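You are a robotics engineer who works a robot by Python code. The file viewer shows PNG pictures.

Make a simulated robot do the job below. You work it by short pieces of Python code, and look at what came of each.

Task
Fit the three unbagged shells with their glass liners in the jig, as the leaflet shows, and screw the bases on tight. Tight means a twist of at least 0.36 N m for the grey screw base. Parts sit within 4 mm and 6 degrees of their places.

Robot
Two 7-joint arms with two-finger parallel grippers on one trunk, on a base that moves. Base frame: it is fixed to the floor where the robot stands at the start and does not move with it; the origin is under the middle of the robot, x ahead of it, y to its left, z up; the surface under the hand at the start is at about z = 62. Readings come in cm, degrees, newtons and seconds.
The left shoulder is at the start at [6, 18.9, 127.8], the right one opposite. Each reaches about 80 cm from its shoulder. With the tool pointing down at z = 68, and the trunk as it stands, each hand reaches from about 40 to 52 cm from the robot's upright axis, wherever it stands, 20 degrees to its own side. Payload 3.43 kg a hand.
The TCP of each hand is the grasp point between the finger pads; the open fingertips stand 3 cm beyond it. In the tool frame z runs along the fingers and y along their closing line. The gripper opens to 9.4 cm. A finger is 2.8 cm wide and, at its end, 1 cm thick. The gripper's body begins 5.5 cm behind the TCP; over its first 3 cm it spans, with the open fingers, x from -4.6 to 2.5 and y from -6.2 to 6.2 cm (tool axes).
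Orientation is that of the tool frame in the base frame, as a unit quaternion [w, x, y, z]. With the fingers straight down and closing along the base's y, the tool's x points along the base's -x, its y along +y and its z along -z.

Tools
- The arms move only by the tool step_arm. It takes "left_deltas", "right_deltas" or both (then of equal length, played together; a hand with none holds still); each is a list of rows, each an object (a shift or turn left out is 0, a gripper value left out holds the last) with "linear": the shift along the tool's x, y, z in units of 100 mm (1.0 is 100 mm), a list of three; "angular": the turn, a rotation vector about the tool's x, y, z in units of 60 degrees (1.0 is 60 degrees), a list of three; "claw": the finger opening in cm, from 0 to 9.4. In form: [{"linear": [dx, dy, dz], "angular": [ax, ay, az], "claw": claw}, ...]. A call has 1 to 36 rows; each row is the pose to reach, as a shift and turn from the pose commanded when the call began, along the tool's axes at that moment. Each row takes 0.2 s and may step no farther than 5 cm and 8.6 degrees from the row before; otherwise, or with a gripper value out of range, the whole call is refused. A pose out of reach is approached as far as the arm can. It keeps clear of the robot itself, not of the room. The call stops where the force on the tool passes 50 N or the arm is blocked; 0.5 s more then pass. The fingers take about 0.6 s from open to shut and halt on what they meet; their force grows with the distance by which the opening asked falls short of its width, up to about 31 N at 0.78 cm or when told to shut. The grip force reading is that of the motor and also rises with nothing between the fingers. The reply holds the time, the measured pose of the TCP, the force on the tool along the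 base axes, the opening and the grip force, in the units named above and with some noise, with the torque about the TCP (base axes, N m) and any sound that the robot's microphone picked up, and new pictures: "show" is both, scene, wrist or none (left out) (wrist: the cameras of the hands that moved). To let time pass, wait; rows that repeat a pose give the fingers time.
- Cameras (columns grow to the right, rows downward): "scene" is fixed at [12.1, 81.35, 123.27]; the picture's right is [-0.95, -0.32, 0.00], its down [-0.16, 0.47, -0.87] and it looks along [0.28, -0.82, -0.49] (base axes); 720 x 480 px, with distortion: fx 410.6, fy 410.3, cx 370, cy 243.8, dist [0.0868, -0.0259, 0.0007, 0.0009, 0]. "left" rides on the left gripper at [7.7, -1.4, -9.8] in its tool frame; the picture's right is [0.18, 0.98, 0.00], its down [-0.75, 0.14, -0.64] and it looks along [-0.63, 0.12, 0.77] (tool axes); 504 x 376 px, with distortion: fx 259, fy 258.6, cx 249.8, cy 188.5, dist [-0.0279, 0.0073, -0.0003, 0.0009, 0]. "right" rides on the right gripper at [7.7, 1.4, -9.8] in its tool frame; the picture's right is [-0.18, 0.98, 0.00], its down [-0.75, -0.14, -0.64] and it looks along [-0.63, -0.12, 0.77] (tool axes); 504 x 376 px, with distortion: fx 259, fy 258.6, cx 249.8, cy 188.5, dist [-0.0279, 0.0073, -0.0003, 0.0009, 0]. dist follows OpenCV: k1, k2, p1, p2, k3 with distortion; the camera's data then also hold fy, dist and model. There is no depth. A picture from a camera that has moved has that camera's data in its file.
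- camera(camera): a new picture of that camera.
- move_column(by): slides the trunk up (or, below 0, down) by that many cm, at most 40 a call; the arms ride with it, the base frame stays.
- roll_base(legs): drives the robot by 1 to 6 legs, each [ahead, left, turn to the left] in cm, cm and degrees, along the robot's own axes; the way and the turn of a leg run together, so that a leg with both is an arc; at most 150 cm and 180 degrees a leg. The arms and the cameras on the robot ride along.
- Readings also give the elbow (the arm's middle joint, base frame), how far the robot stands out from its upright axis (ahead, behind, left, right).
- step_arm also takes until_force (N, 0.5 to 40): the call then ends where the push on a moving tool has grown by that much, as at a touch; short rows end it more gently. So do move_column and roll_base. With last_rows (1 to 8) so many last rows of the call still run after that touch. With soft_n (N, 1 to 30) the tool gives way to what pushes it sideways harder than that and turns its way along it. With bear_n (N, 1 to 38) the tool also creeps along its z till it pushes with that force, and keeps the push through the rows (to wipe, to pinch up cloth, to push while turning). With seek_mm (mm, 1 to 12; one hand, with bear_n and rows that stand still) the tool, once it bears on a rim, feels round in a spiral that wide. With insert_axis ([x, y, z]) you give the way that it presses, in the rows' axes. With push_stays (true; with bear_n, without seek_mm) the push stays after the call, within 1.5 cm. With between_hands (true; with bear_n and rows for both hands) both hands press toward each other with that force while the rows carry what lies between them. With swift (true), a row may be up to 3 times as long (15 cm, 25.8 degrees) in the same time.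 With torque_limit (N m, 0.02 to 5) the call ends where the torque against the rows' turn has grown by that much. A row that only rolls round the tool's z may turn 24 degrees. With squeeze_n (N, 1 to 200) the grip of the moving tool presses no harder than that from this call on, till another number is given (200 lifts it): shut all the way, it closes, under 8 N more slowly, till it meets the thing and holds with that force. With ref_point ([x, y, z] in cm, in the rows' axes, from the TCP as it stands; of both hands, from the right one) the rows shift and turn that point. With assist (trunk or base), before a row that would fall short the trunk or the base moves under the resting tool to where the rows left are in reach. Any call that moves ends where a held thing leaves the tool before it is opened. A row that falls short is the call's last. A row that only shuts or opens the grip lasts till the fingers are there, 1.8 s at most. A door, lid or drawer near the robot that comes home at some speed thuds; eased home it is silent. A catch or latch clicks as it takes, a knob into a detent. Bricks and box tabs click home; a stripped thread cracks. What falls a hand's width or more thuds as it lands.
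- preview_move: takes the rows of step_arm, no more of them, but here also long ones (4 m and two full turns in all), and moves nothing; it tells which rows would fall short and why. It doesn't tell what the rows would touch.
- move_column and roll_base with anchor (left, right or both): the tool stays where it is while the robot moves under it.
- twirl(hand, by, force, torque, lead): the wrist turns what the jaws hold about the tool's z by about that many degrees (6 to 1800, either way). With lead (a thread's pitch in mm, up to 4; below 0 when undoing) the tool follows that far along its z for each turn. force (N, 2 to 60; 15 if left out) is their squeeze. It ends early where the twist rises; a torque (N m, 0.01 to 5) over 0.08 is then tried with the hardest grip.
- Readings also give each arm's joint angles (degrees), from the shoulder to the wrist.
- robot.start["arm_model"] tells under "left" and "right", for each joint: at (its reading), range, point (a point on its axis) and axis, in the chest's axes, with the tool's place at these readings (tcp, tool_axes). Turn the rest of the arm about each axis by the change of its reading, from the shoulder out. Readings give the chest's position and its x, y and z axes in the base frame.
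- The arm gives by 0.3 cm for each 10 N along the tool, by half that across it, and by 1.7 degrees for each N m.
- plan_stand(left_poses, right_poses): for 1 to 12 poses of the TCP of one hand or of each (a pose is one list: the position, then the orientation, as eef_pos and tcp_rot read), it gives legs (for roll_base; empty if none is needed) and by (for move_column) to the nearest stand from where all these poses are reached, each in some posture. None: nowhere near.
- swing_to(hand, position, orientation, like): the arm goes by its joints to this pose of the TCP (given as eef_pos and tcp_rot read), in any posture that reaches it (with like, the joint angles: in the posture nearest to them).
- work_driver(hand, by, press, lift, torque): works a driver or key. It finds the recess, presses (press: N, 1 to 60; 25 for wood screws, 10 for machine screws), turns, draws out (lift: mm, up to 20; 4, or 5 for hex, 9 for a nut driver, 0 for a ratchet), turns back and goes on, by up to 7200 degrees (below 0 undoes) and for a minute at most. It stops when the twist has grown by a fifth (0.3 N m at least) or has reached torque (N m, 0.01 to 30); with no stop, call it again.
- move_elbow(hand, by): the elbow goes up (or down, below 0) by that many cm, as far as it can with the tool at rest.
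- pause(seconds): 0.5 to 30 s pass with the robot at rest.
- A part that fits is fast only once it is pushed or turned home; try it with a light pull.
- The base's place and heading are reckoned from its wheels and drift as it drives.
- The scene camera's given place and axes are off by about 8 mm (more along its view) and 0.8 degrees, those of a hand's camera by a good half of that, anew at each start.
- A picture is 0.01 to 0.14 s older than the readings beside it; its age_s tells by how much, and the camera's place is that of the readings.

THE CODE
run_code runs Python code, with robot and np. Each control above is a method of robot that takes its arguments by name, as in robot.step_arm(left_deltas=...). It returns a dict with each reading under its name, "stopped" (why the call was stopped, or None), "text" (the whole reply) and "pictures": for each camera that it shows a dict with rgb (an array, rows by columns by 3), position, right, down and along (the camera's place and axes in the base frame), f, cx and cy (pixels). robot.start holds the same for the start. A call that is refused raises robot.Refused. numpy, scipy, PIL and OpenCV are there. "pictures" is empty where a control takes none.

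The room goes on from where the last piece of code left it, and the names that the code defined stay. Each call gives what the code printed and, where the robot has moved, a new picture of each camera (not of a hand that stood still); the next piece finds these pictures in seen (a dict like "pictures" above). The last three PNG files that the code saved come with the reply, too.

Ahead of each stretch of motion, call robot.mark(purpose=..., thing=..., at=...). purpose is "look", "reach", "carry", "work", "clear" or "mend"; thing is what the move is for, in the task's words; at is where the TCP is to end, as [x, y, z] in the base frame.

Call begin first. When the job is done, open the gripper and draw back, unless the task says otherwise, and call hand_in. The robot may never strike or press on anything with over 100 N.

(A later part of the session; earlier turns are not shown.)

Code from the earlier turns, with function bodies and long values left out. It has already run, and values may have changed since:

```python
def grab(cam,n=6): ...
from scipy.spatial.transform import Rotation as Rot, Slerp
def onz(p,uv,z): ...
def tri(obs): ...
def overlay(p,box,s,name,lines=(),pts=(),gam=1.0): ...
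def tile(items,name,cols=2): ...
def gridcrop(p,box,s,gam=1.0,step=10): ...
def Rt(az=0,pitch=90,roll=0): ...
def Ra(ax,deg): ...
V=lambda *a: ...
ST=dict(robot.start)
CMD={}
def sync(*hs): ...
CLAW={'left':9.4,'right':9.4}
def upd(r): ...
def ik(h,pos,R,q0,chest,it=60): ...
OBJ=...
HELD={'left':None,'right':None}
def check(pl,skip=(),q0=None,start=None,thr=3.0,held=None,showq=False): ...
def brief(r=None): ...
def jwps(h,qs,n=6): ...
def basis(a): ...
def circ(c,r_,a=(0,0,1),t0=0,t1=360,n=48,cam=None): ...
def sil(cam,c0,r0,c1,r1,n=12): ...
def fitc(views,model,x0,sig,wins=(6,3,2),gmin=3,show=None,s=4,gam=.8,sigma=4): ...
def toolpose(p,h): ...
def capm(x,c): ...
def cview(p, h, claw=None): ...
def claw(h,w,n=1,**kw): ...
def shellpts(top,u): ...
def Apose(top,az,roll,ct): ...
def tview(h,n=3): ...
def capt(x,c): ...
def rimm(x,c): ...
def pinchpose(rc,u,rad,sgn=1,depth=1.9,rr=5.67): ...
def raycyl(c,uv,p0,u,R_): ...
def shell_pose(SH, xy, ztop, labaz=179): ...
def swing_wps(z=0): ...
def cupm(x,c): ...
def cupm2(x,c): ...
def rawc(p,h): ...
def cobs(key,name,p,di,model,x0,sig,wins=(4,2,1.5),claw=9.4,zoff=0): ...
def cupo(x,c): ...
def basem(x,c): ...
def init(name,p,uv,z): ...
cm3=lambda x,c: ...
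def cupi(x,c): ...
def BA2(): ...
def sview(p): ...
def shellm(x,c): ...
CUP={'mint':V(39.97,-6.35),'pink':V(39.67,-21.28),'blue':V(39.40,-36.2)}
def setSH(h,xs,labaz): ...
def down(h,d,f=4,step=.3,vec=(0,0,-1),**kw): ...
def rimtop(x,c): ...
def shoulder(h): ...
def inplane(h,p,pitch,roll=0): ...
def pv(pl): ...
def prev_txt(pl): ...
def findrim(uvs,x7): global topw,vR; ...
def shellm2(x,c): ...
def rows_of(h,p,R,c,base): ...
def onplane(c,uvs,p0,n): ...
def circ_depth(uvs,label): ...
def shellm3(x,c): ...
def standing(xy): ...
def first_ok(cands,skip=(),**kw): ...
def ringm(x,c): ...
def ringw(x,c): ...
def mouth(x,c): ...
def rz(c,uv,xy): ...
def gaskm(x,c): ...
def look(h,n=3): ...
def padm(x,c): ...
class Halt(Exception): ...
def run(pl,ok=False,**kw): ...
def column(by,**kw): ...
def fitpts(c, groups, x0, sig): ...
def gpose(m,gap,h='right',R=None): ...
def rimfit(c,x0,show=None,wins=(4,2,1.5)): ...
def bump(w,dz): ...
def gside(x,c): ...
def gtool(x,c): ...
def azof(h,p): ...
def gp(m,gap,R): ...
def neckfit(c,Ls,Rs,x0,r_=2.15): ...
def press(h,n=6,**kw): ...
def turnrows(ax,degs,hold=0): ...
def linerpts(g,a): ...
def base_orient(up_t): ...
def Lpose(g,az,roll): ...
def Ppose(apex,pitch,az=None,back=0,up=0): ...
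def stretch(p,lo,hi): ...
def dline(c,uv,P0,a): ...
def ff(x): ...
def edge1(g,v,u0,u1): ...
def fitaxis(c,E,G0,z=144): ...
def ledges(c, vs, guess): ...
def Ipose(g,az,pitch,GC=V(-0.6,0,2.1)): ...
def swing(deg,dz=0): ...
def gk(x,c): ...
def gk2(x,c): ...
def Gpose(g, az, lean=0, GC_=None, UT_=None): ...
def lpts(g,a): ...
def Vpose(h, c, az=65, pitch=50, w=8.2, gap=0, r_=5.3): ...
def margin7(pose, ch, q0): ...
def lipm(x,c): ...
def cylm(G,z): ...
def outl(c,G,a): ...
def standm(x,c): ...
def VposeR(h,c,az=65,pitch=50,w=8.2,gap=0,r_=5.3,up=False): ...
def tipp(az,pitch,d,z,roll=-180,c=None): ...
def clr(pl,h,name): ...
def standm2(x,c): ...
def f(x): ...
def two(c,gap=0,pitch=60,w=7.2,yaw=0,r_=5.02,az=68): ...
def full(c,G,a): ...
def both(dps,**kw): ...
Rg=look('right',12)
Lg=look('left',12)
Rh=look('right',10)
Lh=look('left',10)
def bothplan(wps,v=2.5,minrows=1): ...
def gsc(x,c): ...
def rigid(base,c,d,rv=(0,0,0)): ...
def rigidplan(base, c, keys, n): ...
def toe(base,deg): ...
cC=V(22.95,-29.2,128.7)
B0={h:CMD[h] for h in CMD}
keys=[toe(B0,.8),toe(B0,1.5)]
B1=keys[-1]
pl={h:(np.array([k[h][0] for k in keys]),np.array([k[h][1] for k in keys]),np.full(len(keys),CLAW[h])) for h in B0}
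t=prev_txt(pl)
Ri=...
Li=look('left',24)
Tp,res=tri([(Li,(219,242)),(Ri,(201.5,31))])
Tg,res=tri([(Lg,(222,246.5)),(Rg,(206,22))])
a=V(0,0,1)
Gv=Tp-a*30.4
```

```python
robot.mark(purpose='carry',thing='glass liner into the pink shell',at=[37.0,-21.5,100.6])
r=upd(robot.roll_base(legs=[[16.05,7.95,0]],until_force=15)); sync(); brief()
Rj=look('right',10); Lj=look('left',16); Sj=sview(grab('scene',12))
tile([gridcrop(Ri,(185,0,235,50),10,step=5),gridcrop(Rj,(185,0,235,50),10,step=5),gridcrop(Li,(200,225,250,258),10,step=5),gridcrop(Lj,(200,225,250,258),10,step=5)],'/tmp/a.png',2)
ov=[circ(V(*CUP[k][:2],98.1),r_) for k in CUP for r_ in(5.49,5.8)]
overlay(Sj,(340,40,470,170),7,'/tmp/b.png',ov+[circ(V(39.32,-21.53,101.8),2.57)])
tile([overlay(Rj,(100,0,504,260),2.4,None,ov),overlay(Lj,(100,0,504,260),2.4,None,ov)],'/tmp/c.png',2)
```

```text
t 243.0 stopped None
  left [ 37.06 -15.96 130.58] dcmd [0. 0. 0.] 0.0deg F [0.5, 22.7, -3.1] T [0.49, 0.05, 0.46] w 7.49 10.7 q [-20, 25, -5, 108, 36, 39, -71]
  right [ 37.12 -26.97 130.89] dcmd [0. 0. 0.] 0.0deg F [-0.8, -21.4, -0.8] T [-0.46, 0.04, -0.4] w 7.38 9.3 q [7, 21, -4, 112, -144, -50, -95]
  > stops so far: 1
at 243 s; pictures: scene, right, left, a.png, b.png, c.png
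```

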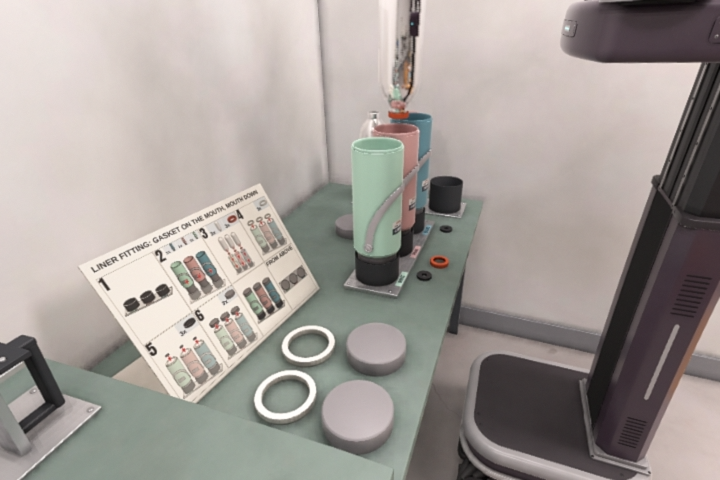

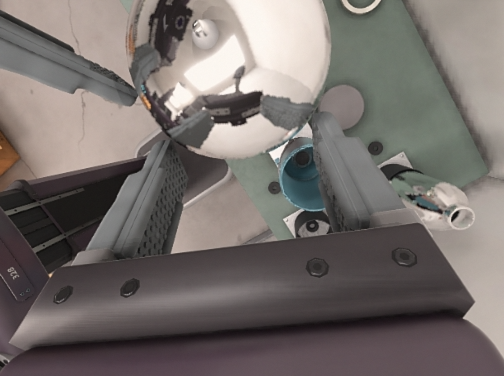

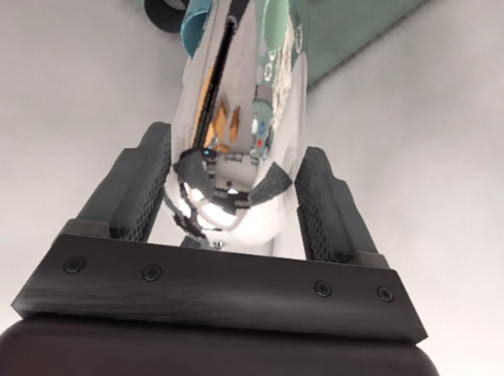

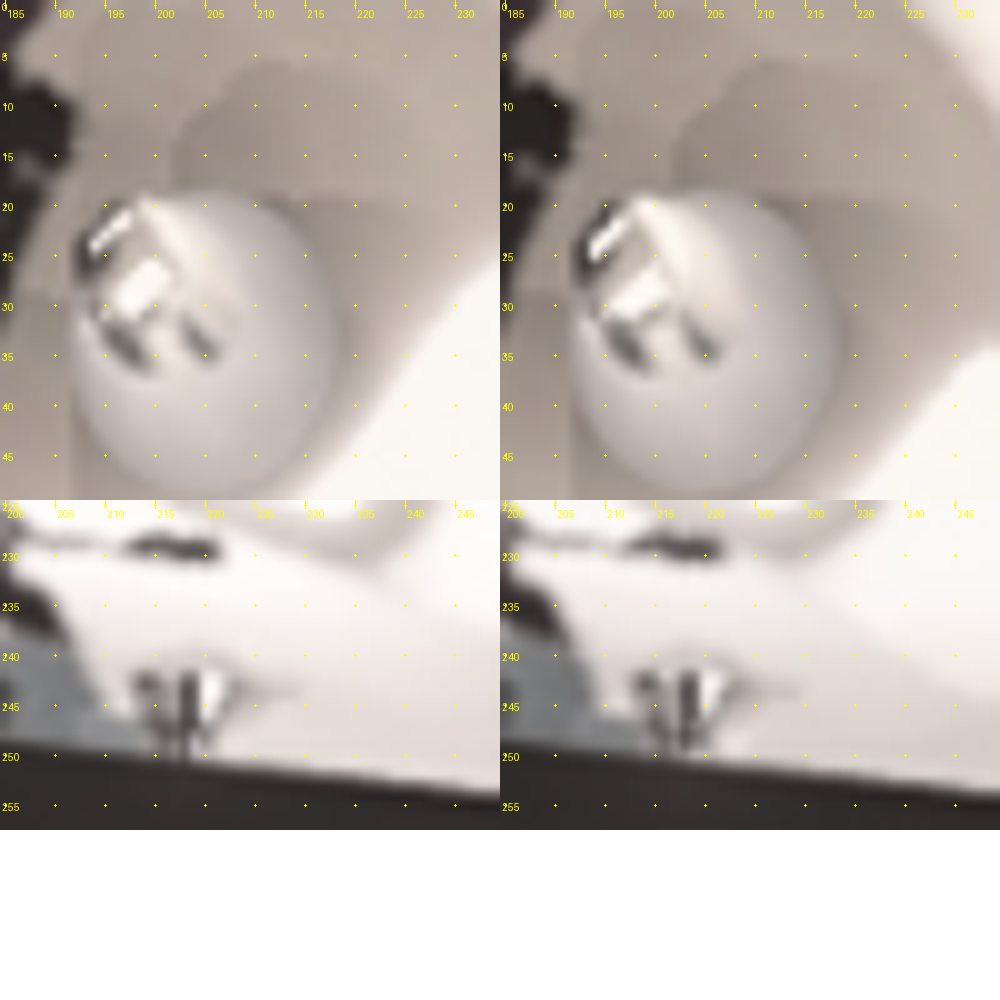

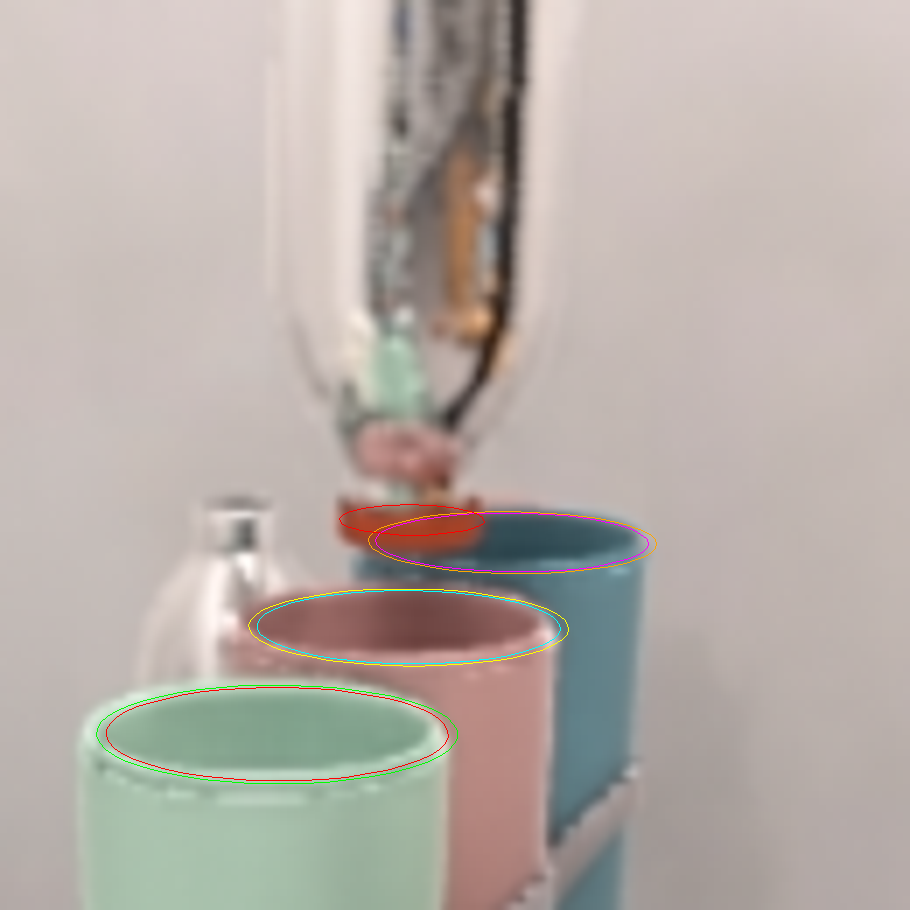

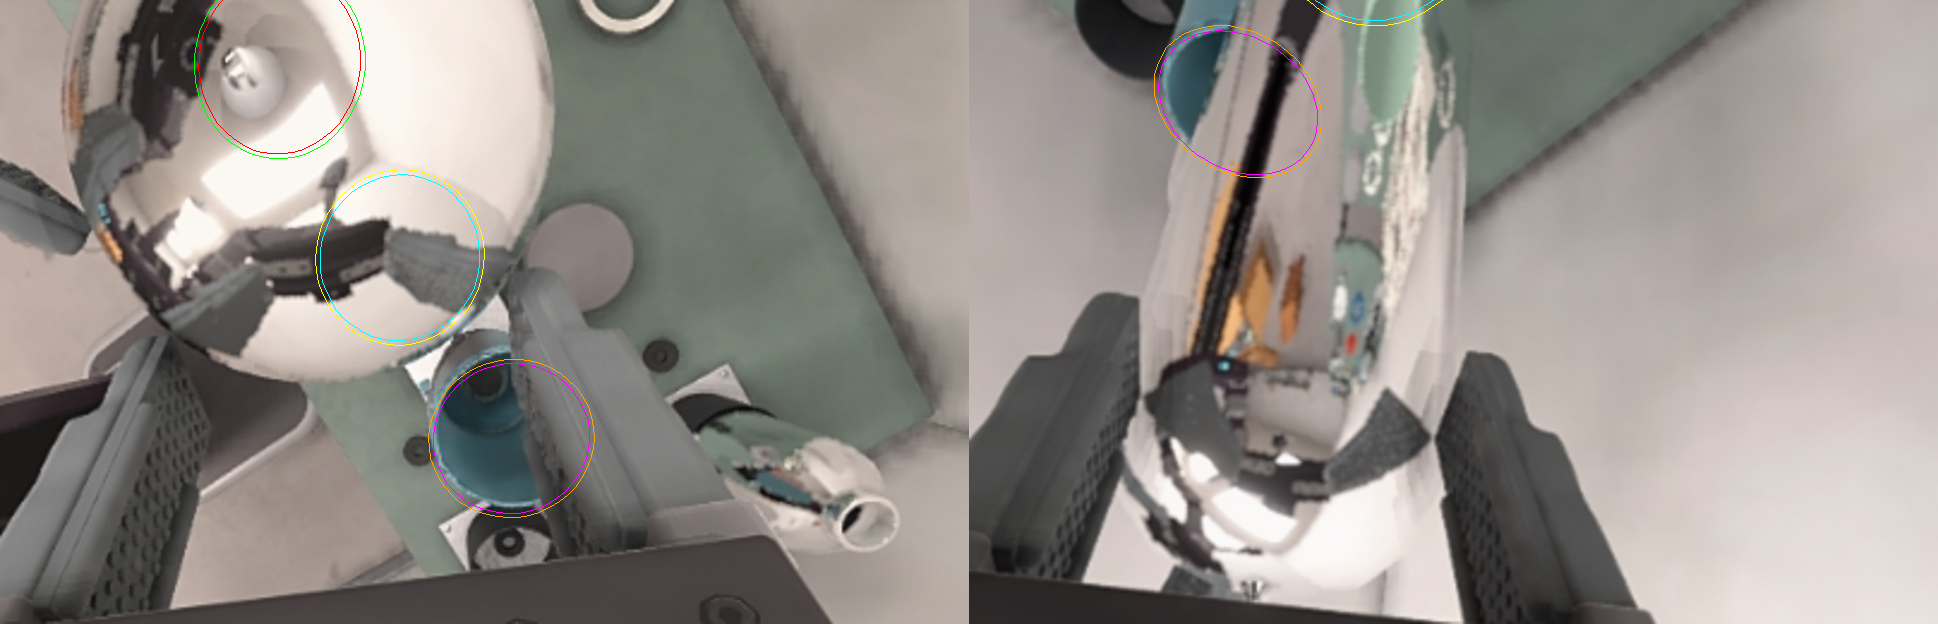

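```python
def arc(x,c):
    C=V(x[0],x[1],98.1)
    if c['name']=='right': return [circ(C,5.49,t0=150,t1=290,n=30)]
    return [circ(C,5.49,t0=150,t1=250,n=30)]
def rim2(x,c): C=V(x[0],x[1],98.1); return [circ(C,5.8,cam=c,t0=110,t1=250,n=30),circ(C,5.49,cam=c,t0=-70,t1=70,n=30)]
tile([overlay(Rj,(265,130,355,220),9,None,[circ(V(39.35,-35.9,98.1),r_) for r_ in(5.49,5.8)],gam=.8),overlay(Lj,(165,0,255,90),9,None,[circ(V(39.35,-35.9,98.1),r_) for r_ in(5.49,5.8)],gam=.8)],'/tmp/a.png',2)
def pk(x,c): C=V(x[0],-21.0,x[1]); return [circ(C,5.49,cam=c,t0=-70,t1=70,n=30)]+sil(c,C-V(0,0,1.5),5.95,C-V(0,0,7),5.95,10)[:1]
print(fitc([Sj],pk,np.array([39.8,98.1]),np.array([1.,1.]),wins=(3,2,1.5),show='/tmp/b.png'))
def gsc2(x,c):
    G=V(x[0],-21.9,x[1]); return sil(c,G-V(0,0,.4),2.57,G+V(0,0,.4),2.57,5)+[circ(G-V(0,0,.6),2.5,t0=-60,t1=60,n=16,cam=c)]
print(fitc([Sj],gsc2,np.array([39.5,101.8]),np.array([1.,1.]),wins=(3,2,1.5)))
print(tri([(Lj,(219,242)),(Rj,(201.5,31))]))
```

```text
fit [39.97 98.53] n 36 med 0.14 px
[39.97 98.53]
fit [ 39.49 101.75] n 26 med 0.01 px
[ 39.49 101.75]
(array([ 39.3 , -21.28, 132.26]), [array([1.1, 0.3]), array([-0.9,  2. ])])
at 243 s; pictures: a.png, b.png
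```

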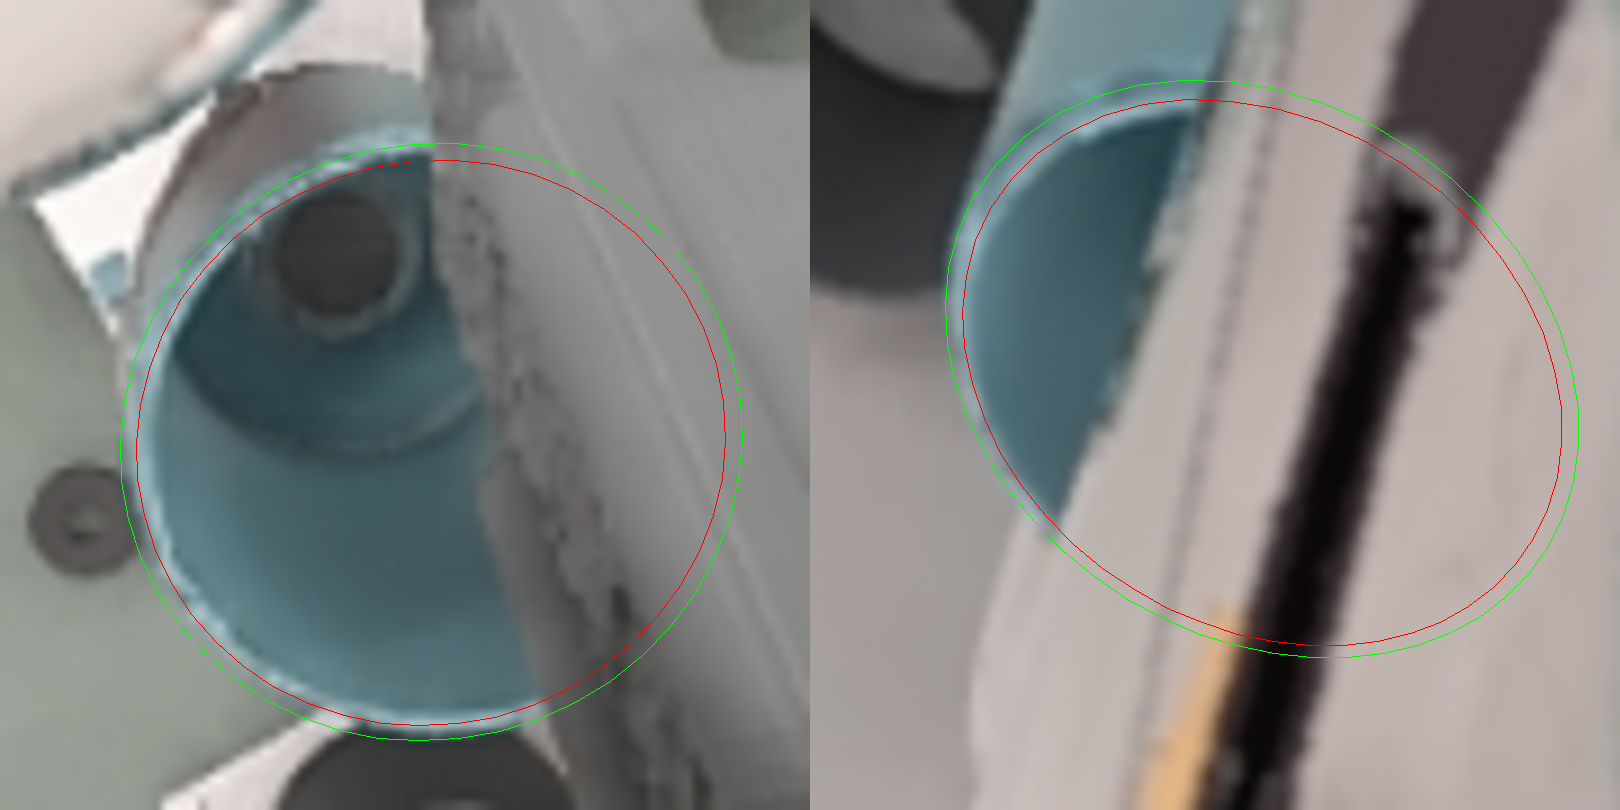

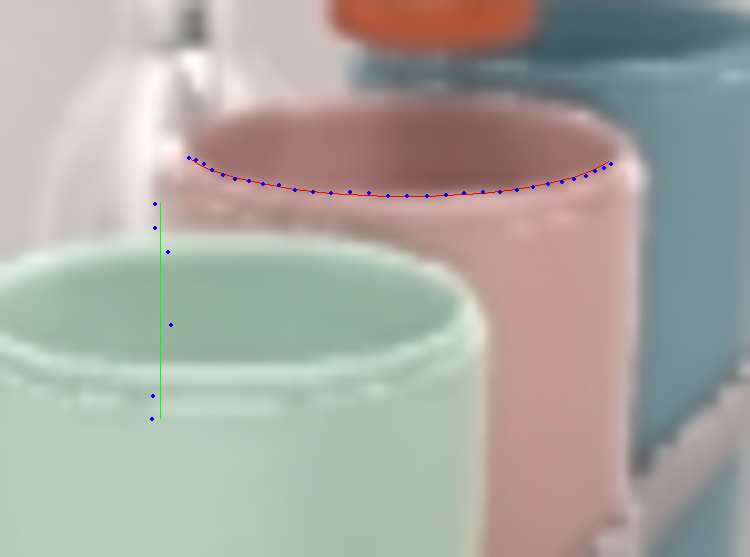

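```python
B0={h:CMD[h] for h in CMD}; cC=V(39.3,-21.35,128.7)
pl=rigidplan(B0,cC,[(V(.52,.4,-.6),V(1.2,0,0))],4)
r=run(pl,between_hands=True,bear_n=22,ok=True)
r=column(-12,until_force=3)
Rk=look('right',10); Lk=look('left',16); Sk=sview(grab('scene',12))
PK=V(39.85,-20.95,98.1); ov=[circ(PK,r_) for r_ in(5.49,5.8)]
overlay(Sk,(340,40,470,170),7,'/tmp/b.png',[])
overlay(Lk,(150,0,380,270),4,'/tmp/c.png',ov,gam=.9)
```

```text
t 244.3 stopped None
  left [ 37.69 -15.68 130.15] dcmd [ 0.11 -0.08  0.06] 0.2deg F [0.4, 22.3, -3.2] T [0.56, 0.01, 0.48] w 7.49 10.5 q [-19, 26, -5, 107, 33, 39, -70]
  right [ 37.52 -26.82 130.1 ] dcmd [-0.12 -0.21 -0.07] 0.2deg F [-0.8, -22.3, -1.0] T [-0.46, 0.04, -0.39] w 7.38 9.0 q [7, 23, -3, 111, -142, -50, -97]
  > left joints allow a turn about the tool's z of: [100.0, -240.0]
  > right joints allow a turn about the tool's z of: [270.0, -70.0]
  > stops so far: 1
t 246.8 stopped the force on the tool changed by as much as was asked; the commanded pose is now the measured one
  left [ 37.31 -15.76 128.79] dcmd [0. 0. 0.] 0.0deg F [0.0, -0.2, 0.5] T [-0.02, -0.05, -0.01] w 7.19 0.0 q [-20, 26, -4, 106, 33, 39, -69]
  right [ 37.39 -26.54 128.64] dcmd [0. 0. 0.] 0.0deg F [0.1, 0.2, 0.0] T [0.01, 0.01, 0.02] w 7.11 0.0 q [6, 23, -4, 112, -142, -49, -97]
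  > stops so far: 1
  > stopped: the force on the tool changed by as much as was asked; the commanded pose is now the measured one
at 248 s; pictures: scene, right, left, b.png, c.png
```

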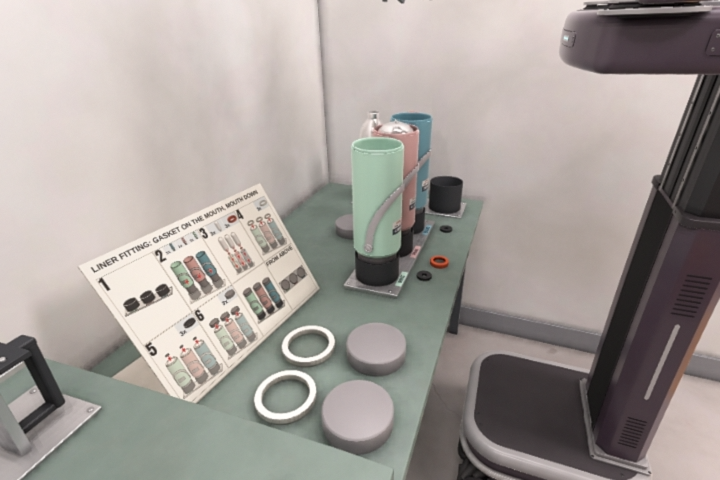

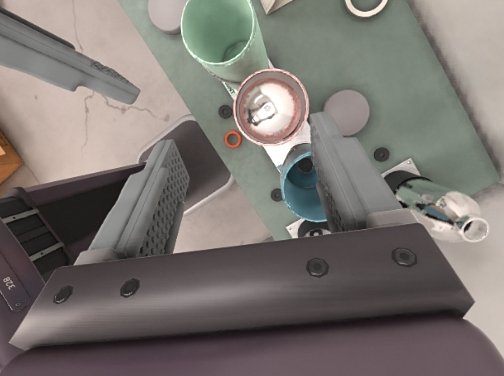

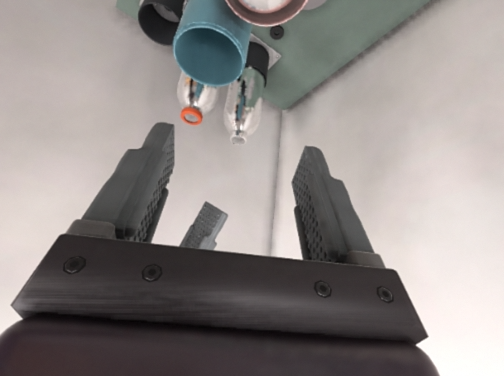

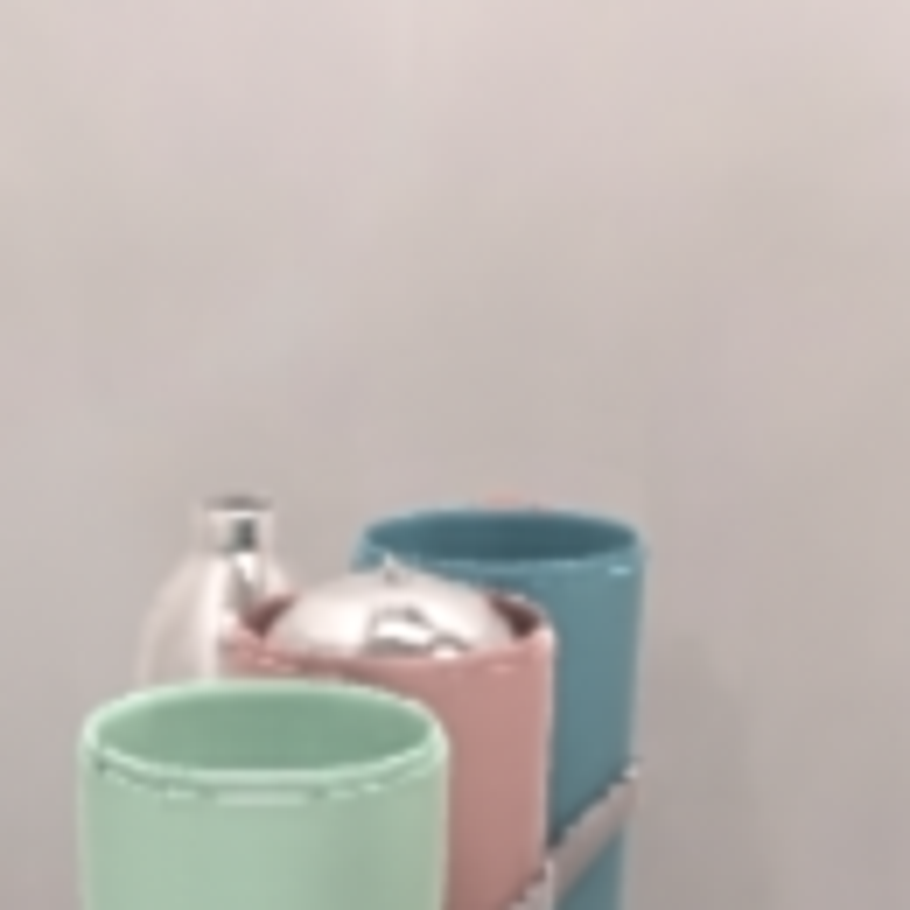

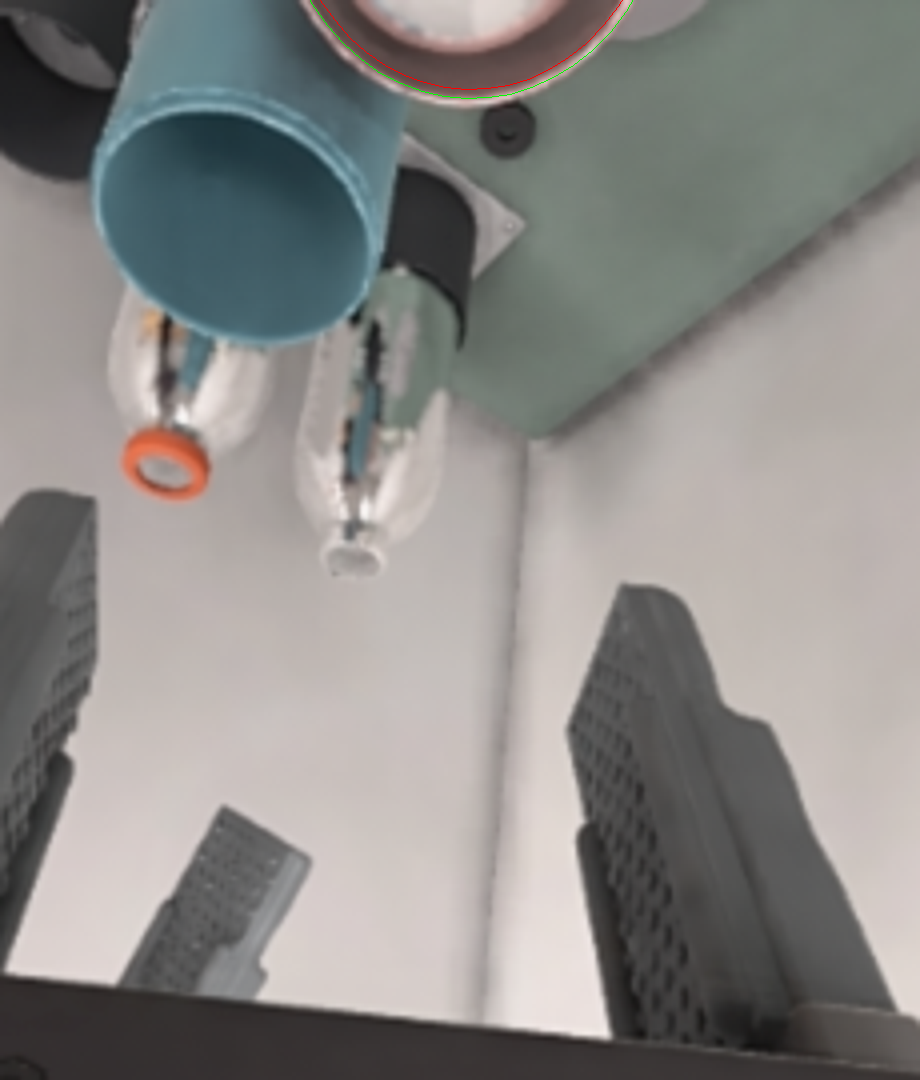

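```python
print(r['text'])
Rk=look('right',24)
gridcrop(Rk,(225,60,320,150),11,gam=1.3).save('/tmp/a.png')
Sk=sview(grab('scene',24)); gridcrop(Sk,(365,110,430,145),16).save('/tmp/b.png')
```

```text
clock: 246.8
left_eef_pos: [37.31, -15.76, 128.79]
left_tcp_rot: [0.181, 0.524, 0.82, -0.139]
left_wrist_force: [0.0, -0.2, 0.5]
left_torque: [-0.02, -0.05, -0.01]
left_width: 7.19
left_grasp_force: 0.0
left_joint angles: [-19.5, 26.1, -4.3, 106.4, 32.9, 38.9, -68.9]
left_elbow: [12.15, 0.92, 160.97]
right_eef_pos: [37.39, -26.54, 128.64]
right_tcp_rot: [-0.156, 0.82, 0.517, 0.192]
right_wrist_force: [0.1, 0.2, 0.0]
right_torque: [0.01, 0.01, 0.02]
right_width: 7.11
right_grasp_force: 0.0
right_joint angles: [6.4, 23.2, -3.8, 111.5, -141.9, -49.4, -96.7]
right_elbow: [11.29, -33.24, 161.8]
trunk travel left (down, up): [-90.6, 8.4]
robot x, y, heading: [-8.74, -12.34, -0.3]
stands out: [51.8, 24.9, 27.2, 29.2]
chest position: [-8.91, -12.57, 133.4]
chest axes: [[1.0, -0.0062, -0.0013], [0.0062, 1.0, 0.0004], [0.0013, -0.0004, 1.0]]
stops so far: 1
stopped: the force on the tool changed by as much as was asked; the commanded pose is now the measured one
at 248 s; pictures: a.png, b.png
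```

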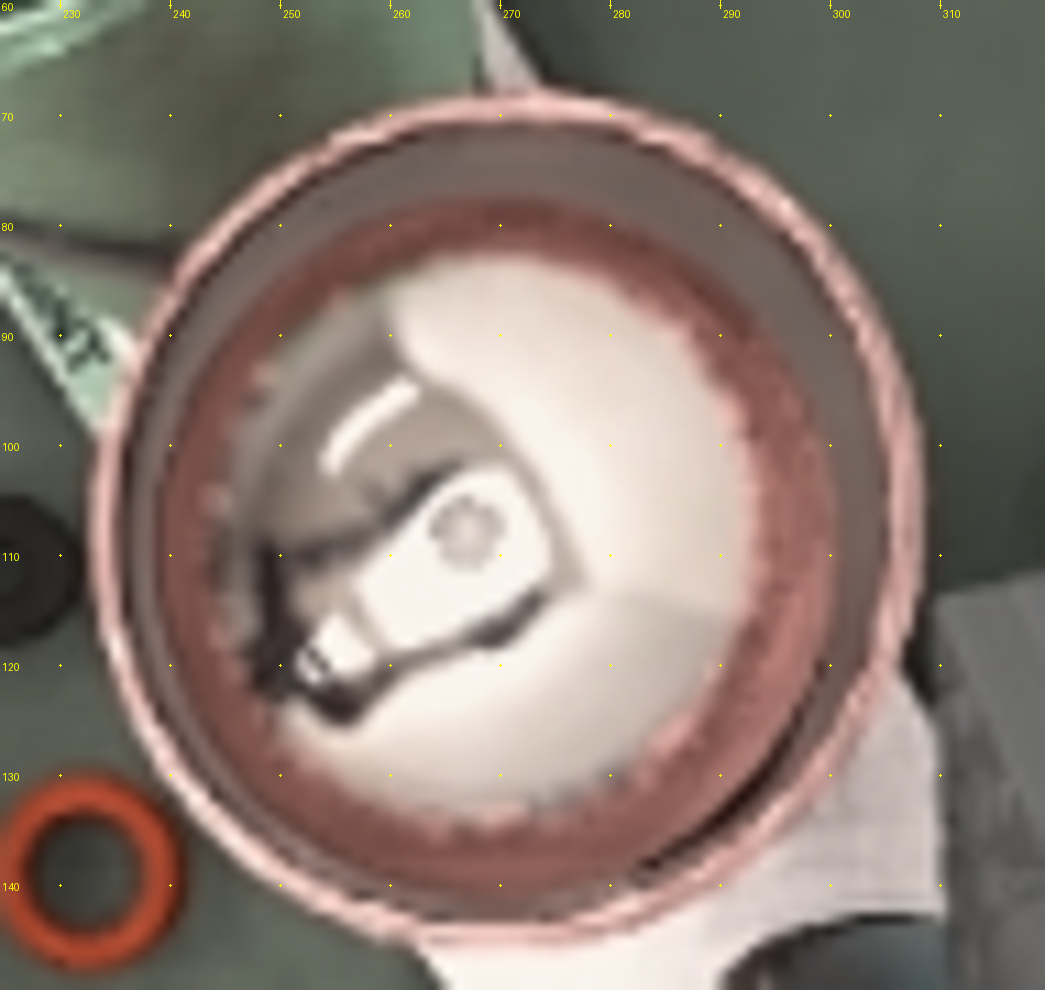

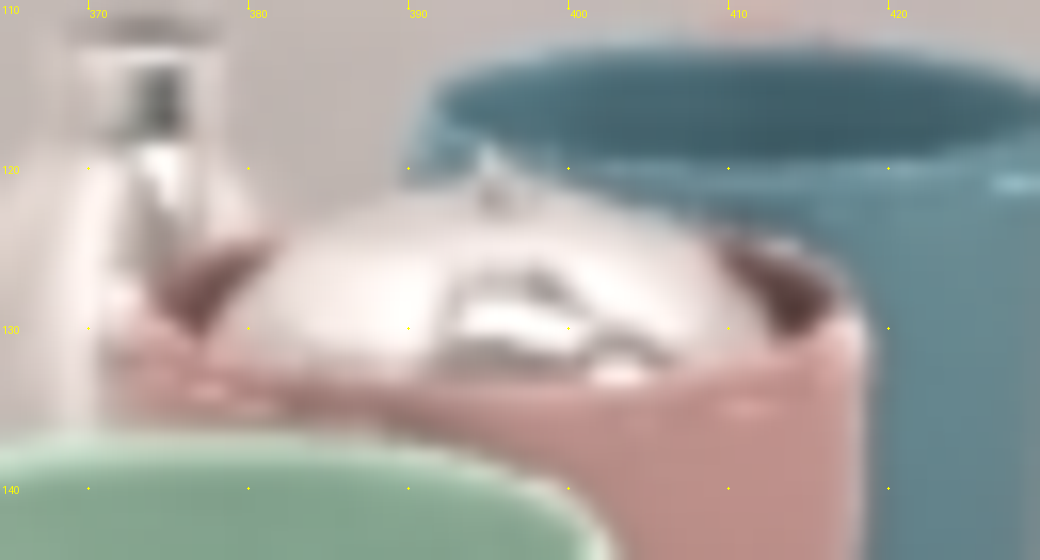

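```python
def ringc(x,c): C=V(*x[:3]); return [circ(C,5.49,n=60),circ(C,5.8,n=60)]
xp=fitc([Rk],lambda x,c:[circ(V(x[0],x[1],98.1),5.47,n=60)],np.array([39.85,-20.95]),np.array([1.,1.]),wins=(3,2,1.5),show='/tmp/a.png')
xm=fitc([Rk],lambda x,c:[circ(V(x[0],x[1],98.1),5.47,n=60)],np.array([40.1,-6.0]),np.array([1.,1.]),wins=(4,2,1.5))
xb=fitc([Lk],lambda x,c:[circ(V(x[0],x[1],98.1),5.47,n=60)],np.array([39.55,-35.9]),np.array([1.,1.]),wins=(4,2,1.5))
print(onz(Rk,(266.7,107.8),99.7))
print('scene pip base',onplane(Sk,(395.5,121.8),V(0,-21.0,0),V(0,1,0)),'tip',onplane(Sk,(395,118.3),V(0,-21.0,0),V(0,1,0)),'lip right',onplane(Sk,(418,129.3),V(0,-22.6,0),V(0,1,0)))
print(gaskm)
print('middle gasket',onz(Lk,(191.8,116.5),94.9),onz(Rk,(0,0),94.9)*0,'far mouth',onz(Lk,(238,139.5),94.55),onz(Rk,(474,230),94.55))
print('g2',onz(Rk,(232.3,138.3),63.1),'pads',onz(Rk,(226,111.5),62.9),onz(Rk,(277,194.5),62.9),onz(Rk,(381,154.5),62.9),onz(Lk,(277,32),62.9),'base',onz(Rk,(346.5,113),65.2),'ring',onz(Rk,(366,-3),63.45))
```

```text
fit [ 40.11 -21.14] n 60 med 0.45 px
fit [40.25 -6.25] n 39 med 0.05 px
fit [ 39.35 -36.15] n 57 med 0.12 px
[ 39.74 -21.09  99.7 ]
scene pip base [[ 39.84 -21.    99.93]] tip [[ 40.   -21.   100.77]] lip right [[ 34.33 -22.6   98.1 ]]
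<function gaskm at 0x7f2b838618a0>
middle gasket [ 43.82 -55.95  94.9 ] [0. 0. 0.] far mouth [ 57.21 -56.74  94.55] [ 57.67 -57.4   94.55]
g2 [ 26.   -18.31  63.1 ] pads [ 28.89 -10.87  62.9 ] [ 27.72 -39.97  62.9 ] [ 58.75 -45.96  62.9 ] [ 58.29 -45.35  62.9 ] base [ 56.22 -30.63  65.2 ] ring [74.98 -8.8  63.45]
at 248 s; pictures: a.png
```

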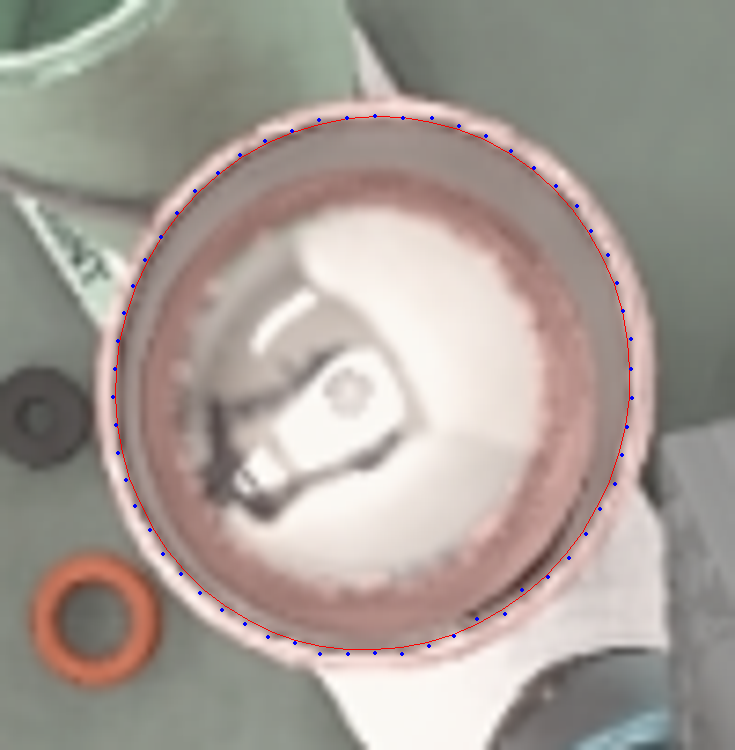

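```python
CUP={'mint':np.array([40.15,-6.2]),'pink':np.array([39.95,-21.1]),'blue':np.array([39.55,-36.05])}
def setobj():
    for k in list(OBJ):
        if k in('stand',): OBJ.pop(k)
    for k,n in(('mint','M'),('pink','P'),('blue','B')):
        x,y=CUP[k]; OBJ['cup'+n]=[(x,y,5.8,62.0,70)]; OBJ[k+'J']=[(x,y,6.2,70,98.3),(x-1.5,y,6.2,78,92)]+([(x,y,3.5,98,100),(x,y,.6,98,101)] if k in FILLED else [])
FILLED={'pink'}; setobj()
def rackobj(name,x,y): OBJ[name]=[(x,y,5.6,62.0,72.6),(x,y,5.2,72,88.5),(x,y,4.3,88.5,90.5),(x,y,3.2,90.5,92.2),(x,y,2.55,92,95)]
rackobj('liner1',44.25,-56.5); rackobj('liner2',57.6,-56.95); OBJ['rack0']=[(31.1,-56.4,5.7,62,72.6)]
GC=V(-0.4,0,2.15); UT=V(1,0,0)
def Fpose(g,az,roll):
    # liner held by its gasket; roll 0 upright (hanging), +-180 inverted
    R=Rt(az,0,roll); return (np.array(g,float)-R@GC,R)
def marginP(pose,ch,q0):
    best=None; q=np.array(q0,float)
    for ex in(-4,0,4,8,12):
        q2,ep,er=ik('right',pose[0],pose[1]@Ra('z',ex),q,ch,60)
        if ep>.15 or er>.4: break
        best=(ex,q2); q=q2
    return best
for bx in(-25,):
 for by in(-32,-26,-20,-14):
  s=''
  for az in(-10,0,10,20):
    b=marginP(Fpose((23.5,-28.5,63.2),az,180),V(bx,by,96),[-20,70,20,100,0,-100,165])
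    s+=' | az%d %s'%(az,'-' if b is None else '%d %s'%(b[0],b[1].round(0).astype(int)))
  print(bx,by,s)
```

```text
-25 -32  | az-10 12 [-52  65  84   9  64 -80 172] | az0 8 [-48  62  95   2  50 -76 172] | az10 -4 [-42  57  85  30  32 -83 172] | az20 -
-25 -26  | az-10 4 [-45  58  92  15  56 -82 172] | az0 -4 [-39  55  90  28  39 -85 172] | az10 - | az20 -
-25 -20  | az-10 -4 [-35  54  93  27  45 -86 172] | az0 - | az10 - | az20 -4 [  -7   82   27   95  -15 -114  170]
-25 -14  | az-10 - | az0 - | az10 -4 [  -1   77   39   89  -10 -114  172] | az20 4 [   9   82   27   95  -32 -111  172]
at 248 s; pictures: none, as the robot has not moved
```

```python
HELD['right']=None
robot.mark(purpose='reach',thing='second glass liner (by its gasket)',at=[42.2,-55.9,94.1])
r=upd(robot.roll_base(legs=[[-15.6,-6.9,0]])); sync(); brief(); print(ST['chest position'],[l for l in r['text'].split('\n') if 'hear' in l])
ch=np.array(ST['chest position'])
Rk=look('right',12); Lk=look('left',12)
ov=[circ(V(*CUP[k][:2],98.1),r_) for k in CUP for r_ in(5.49,5.8)]+[circ(V(44.25,-56.5,94.9),2.55),circ(V(57.6,-56.95,94.55),2.15)]
overlay(Rk,(250,0,504,260),4.5,'/tmp/a.png',ov)
gp=V(44.25,-56.5,94.3); az=azof('right',gp)
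for dz in(0,-5,-10):
    print(dz,ik('right',*Fpose(gp,az,0),[-15,80,10,70,0,-90,0],ch+V(0,0,dz),100))
```

```text
t 249.8 stopped None
  left [ 21.58 -22.61 128.69] dcmd [0. 0. 0.] 0.0deg F [0.3, 0.3, -1.2] T [-0.02, 0.01, -0.02] w 7.19 0.0 q [-19, 26, -4, 106, 33, 39, -69]
  right [ 21.44 -33.7  128.73] dcmd [0. 0. 0.] 0.0deg F [-0.6, 0.1, -0.1] T [-0.02, 0.05, -0.02] w 7.18 0.0 q [7, 23, -4, 111, -142, -50, -97]
  > stops so far: 1
[-24.96, -19.37, 133.4] []
0 (array([ 16.17, 120.78,  -4.22,  32.2 ,   0.05, -58.67,   0.03]), np.float64(6.498344364048108e-05), np.float64(0.00011540592393000162))
-5 (array([ 16.17, 101.82,   4.  ,  52.  ,   0.04, -67.73,   0.05]), np.float64(5.3612931352459186e-05), np.float64(6.9828176510743e-05))
-10 (array([ 16.18,  89.41,   7.56,  64.01,   0.03, -70.9 ,   0.05]), np.float64(4.821978875659596e-06), np.float64(6.049585888974678e-06))
at 250 s; pictures: scene, right, left, a.png
```

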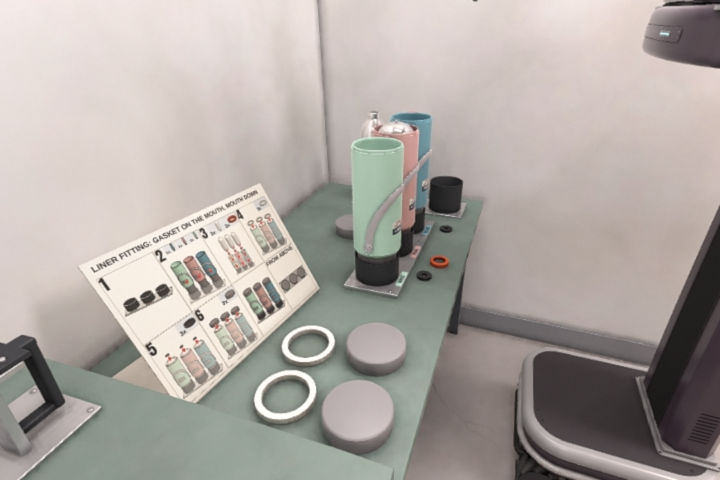

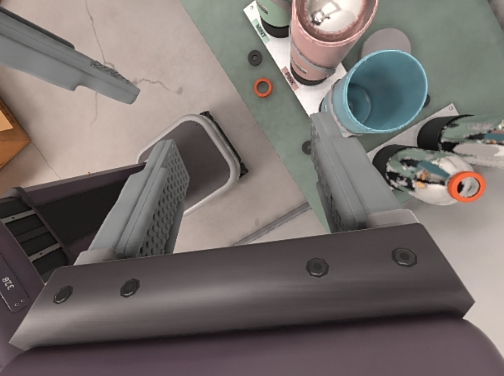

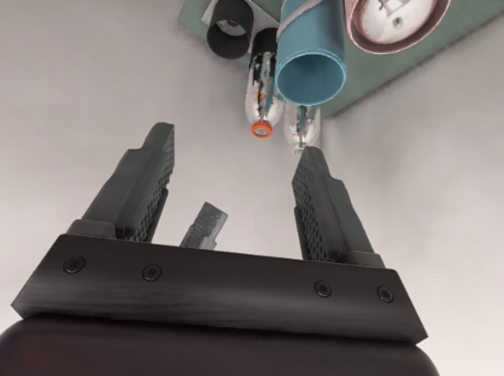

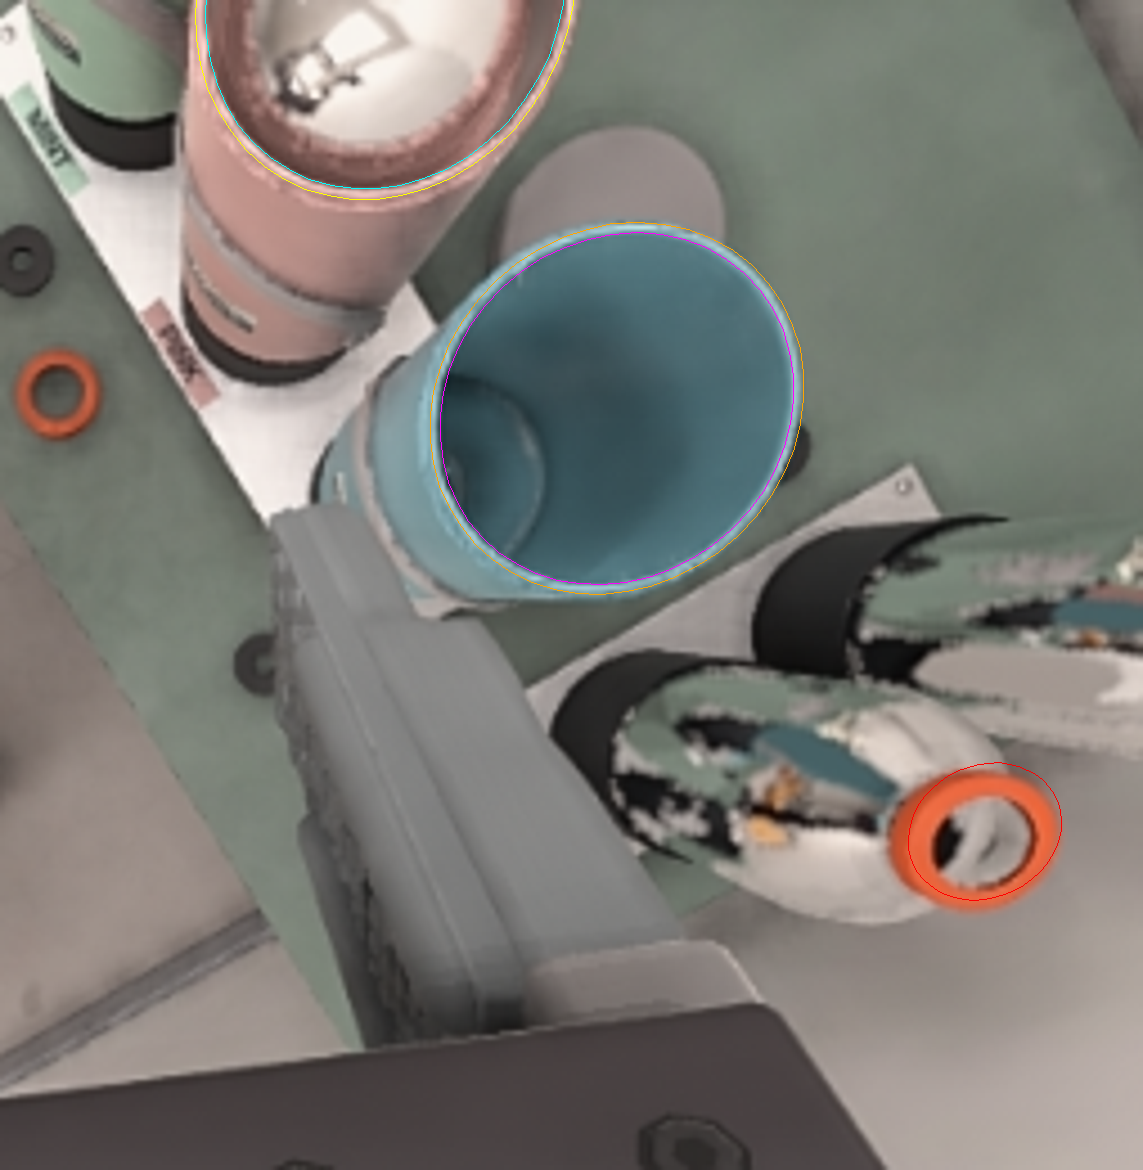

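```python
xg=fitc([Rk],lambda x,c:[circ(V(x[0],x[1],94.9),1.7,n=40)],np.array([44.0,-56.8]),np.array([1.,1.]),wins=(3,2,1.5))
gp=V(xg[0],xg[1],94.3); rackobj('liner1',*xg)
r=column(-9)
ch=np.array(ST['chest position']); az=azof('right',gp); u=V(np.cos(np.radians(az)),np.sin(np.radians(az)),0)
pre=Fpose(gp-u*6+V(0,0,.5),az,0)
q0=np.array(ST['right_joint angles']); q1,_,_=ik('right',*pre,[15,70,10,85,0,-80,0],ch,100); print(q1.round(0))
qL=np.array(ST['left_joint angles'])
preL=VposeR('left',V(20.5,-28.5,125),az=68,pitch=52,gap=8,w=7.2,r_=5.1)
cands=[]
for b in(0,1):
    qm=(q0+q1)/2+b*np.array([0,-12,0,12,0,0,0])
    w=jwps('right',[q0,qm,q1],3); w[-1]=pre
    cands.append(dict(right=[x+(7.2,) for x in w],left=[preL+(7.2,)]))
pl=first_ok(cands,v=3.5,w=7)
if pl: print(np.round(pl['right'][0][::3]))
```

```text
fit [ 43.96 -56.78] n 40 med 0.34 px
t 251.4 stopped None
  left [ 21.57 -22.61 119.63] dcmd [0. 0. 0.] 0.0deg F [-0.3, -0.1, -0.7] T [0.02, 0.0, -0.03] w 7.19 0.0 q [-19, 27, -6, 107, 33, 39, -69]
  right [ 21.45 -33.56 119.65] dcmd [0. 0. 0.] 0.0deg F [-0.5, 0.3, -0.9] T [0.04, -0.02, -0.01] w 7.18 0.0 q [6, 22, -2, 110, -142, -50, -97]
  > stops so far: 1
[ 17.  83.  13.  79.   0. -85.   0.]
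candidate 0
rows 34 ikerr {'left': [0.0, 0.0], 'right': [0.0, 0.0]} near {('Lhand', 'Rhand'): (1.7, 2), ('right', 'hand', 'blueJ'): (-0.1, 28), ('right', 'hand', 'liner1'): (1.6, 31)}
[[ 22. -33. 120.]
 [ 23. -31. 118.]
 [ 26. -29. 117.]
 [ 28. -29. 116.]
 [ 31. -28. 115.]
 [ 34. -30. 114.]
 [ 37. -32. 112.]
 [ 39. -35. 110.]
 [ 40. -39. 106.]
 [ 41. -45. 103.]
 [ 39. -50.  98.]
 [ 36. -54.  94.]]
at 251 s; pictures: scene, right, left
```

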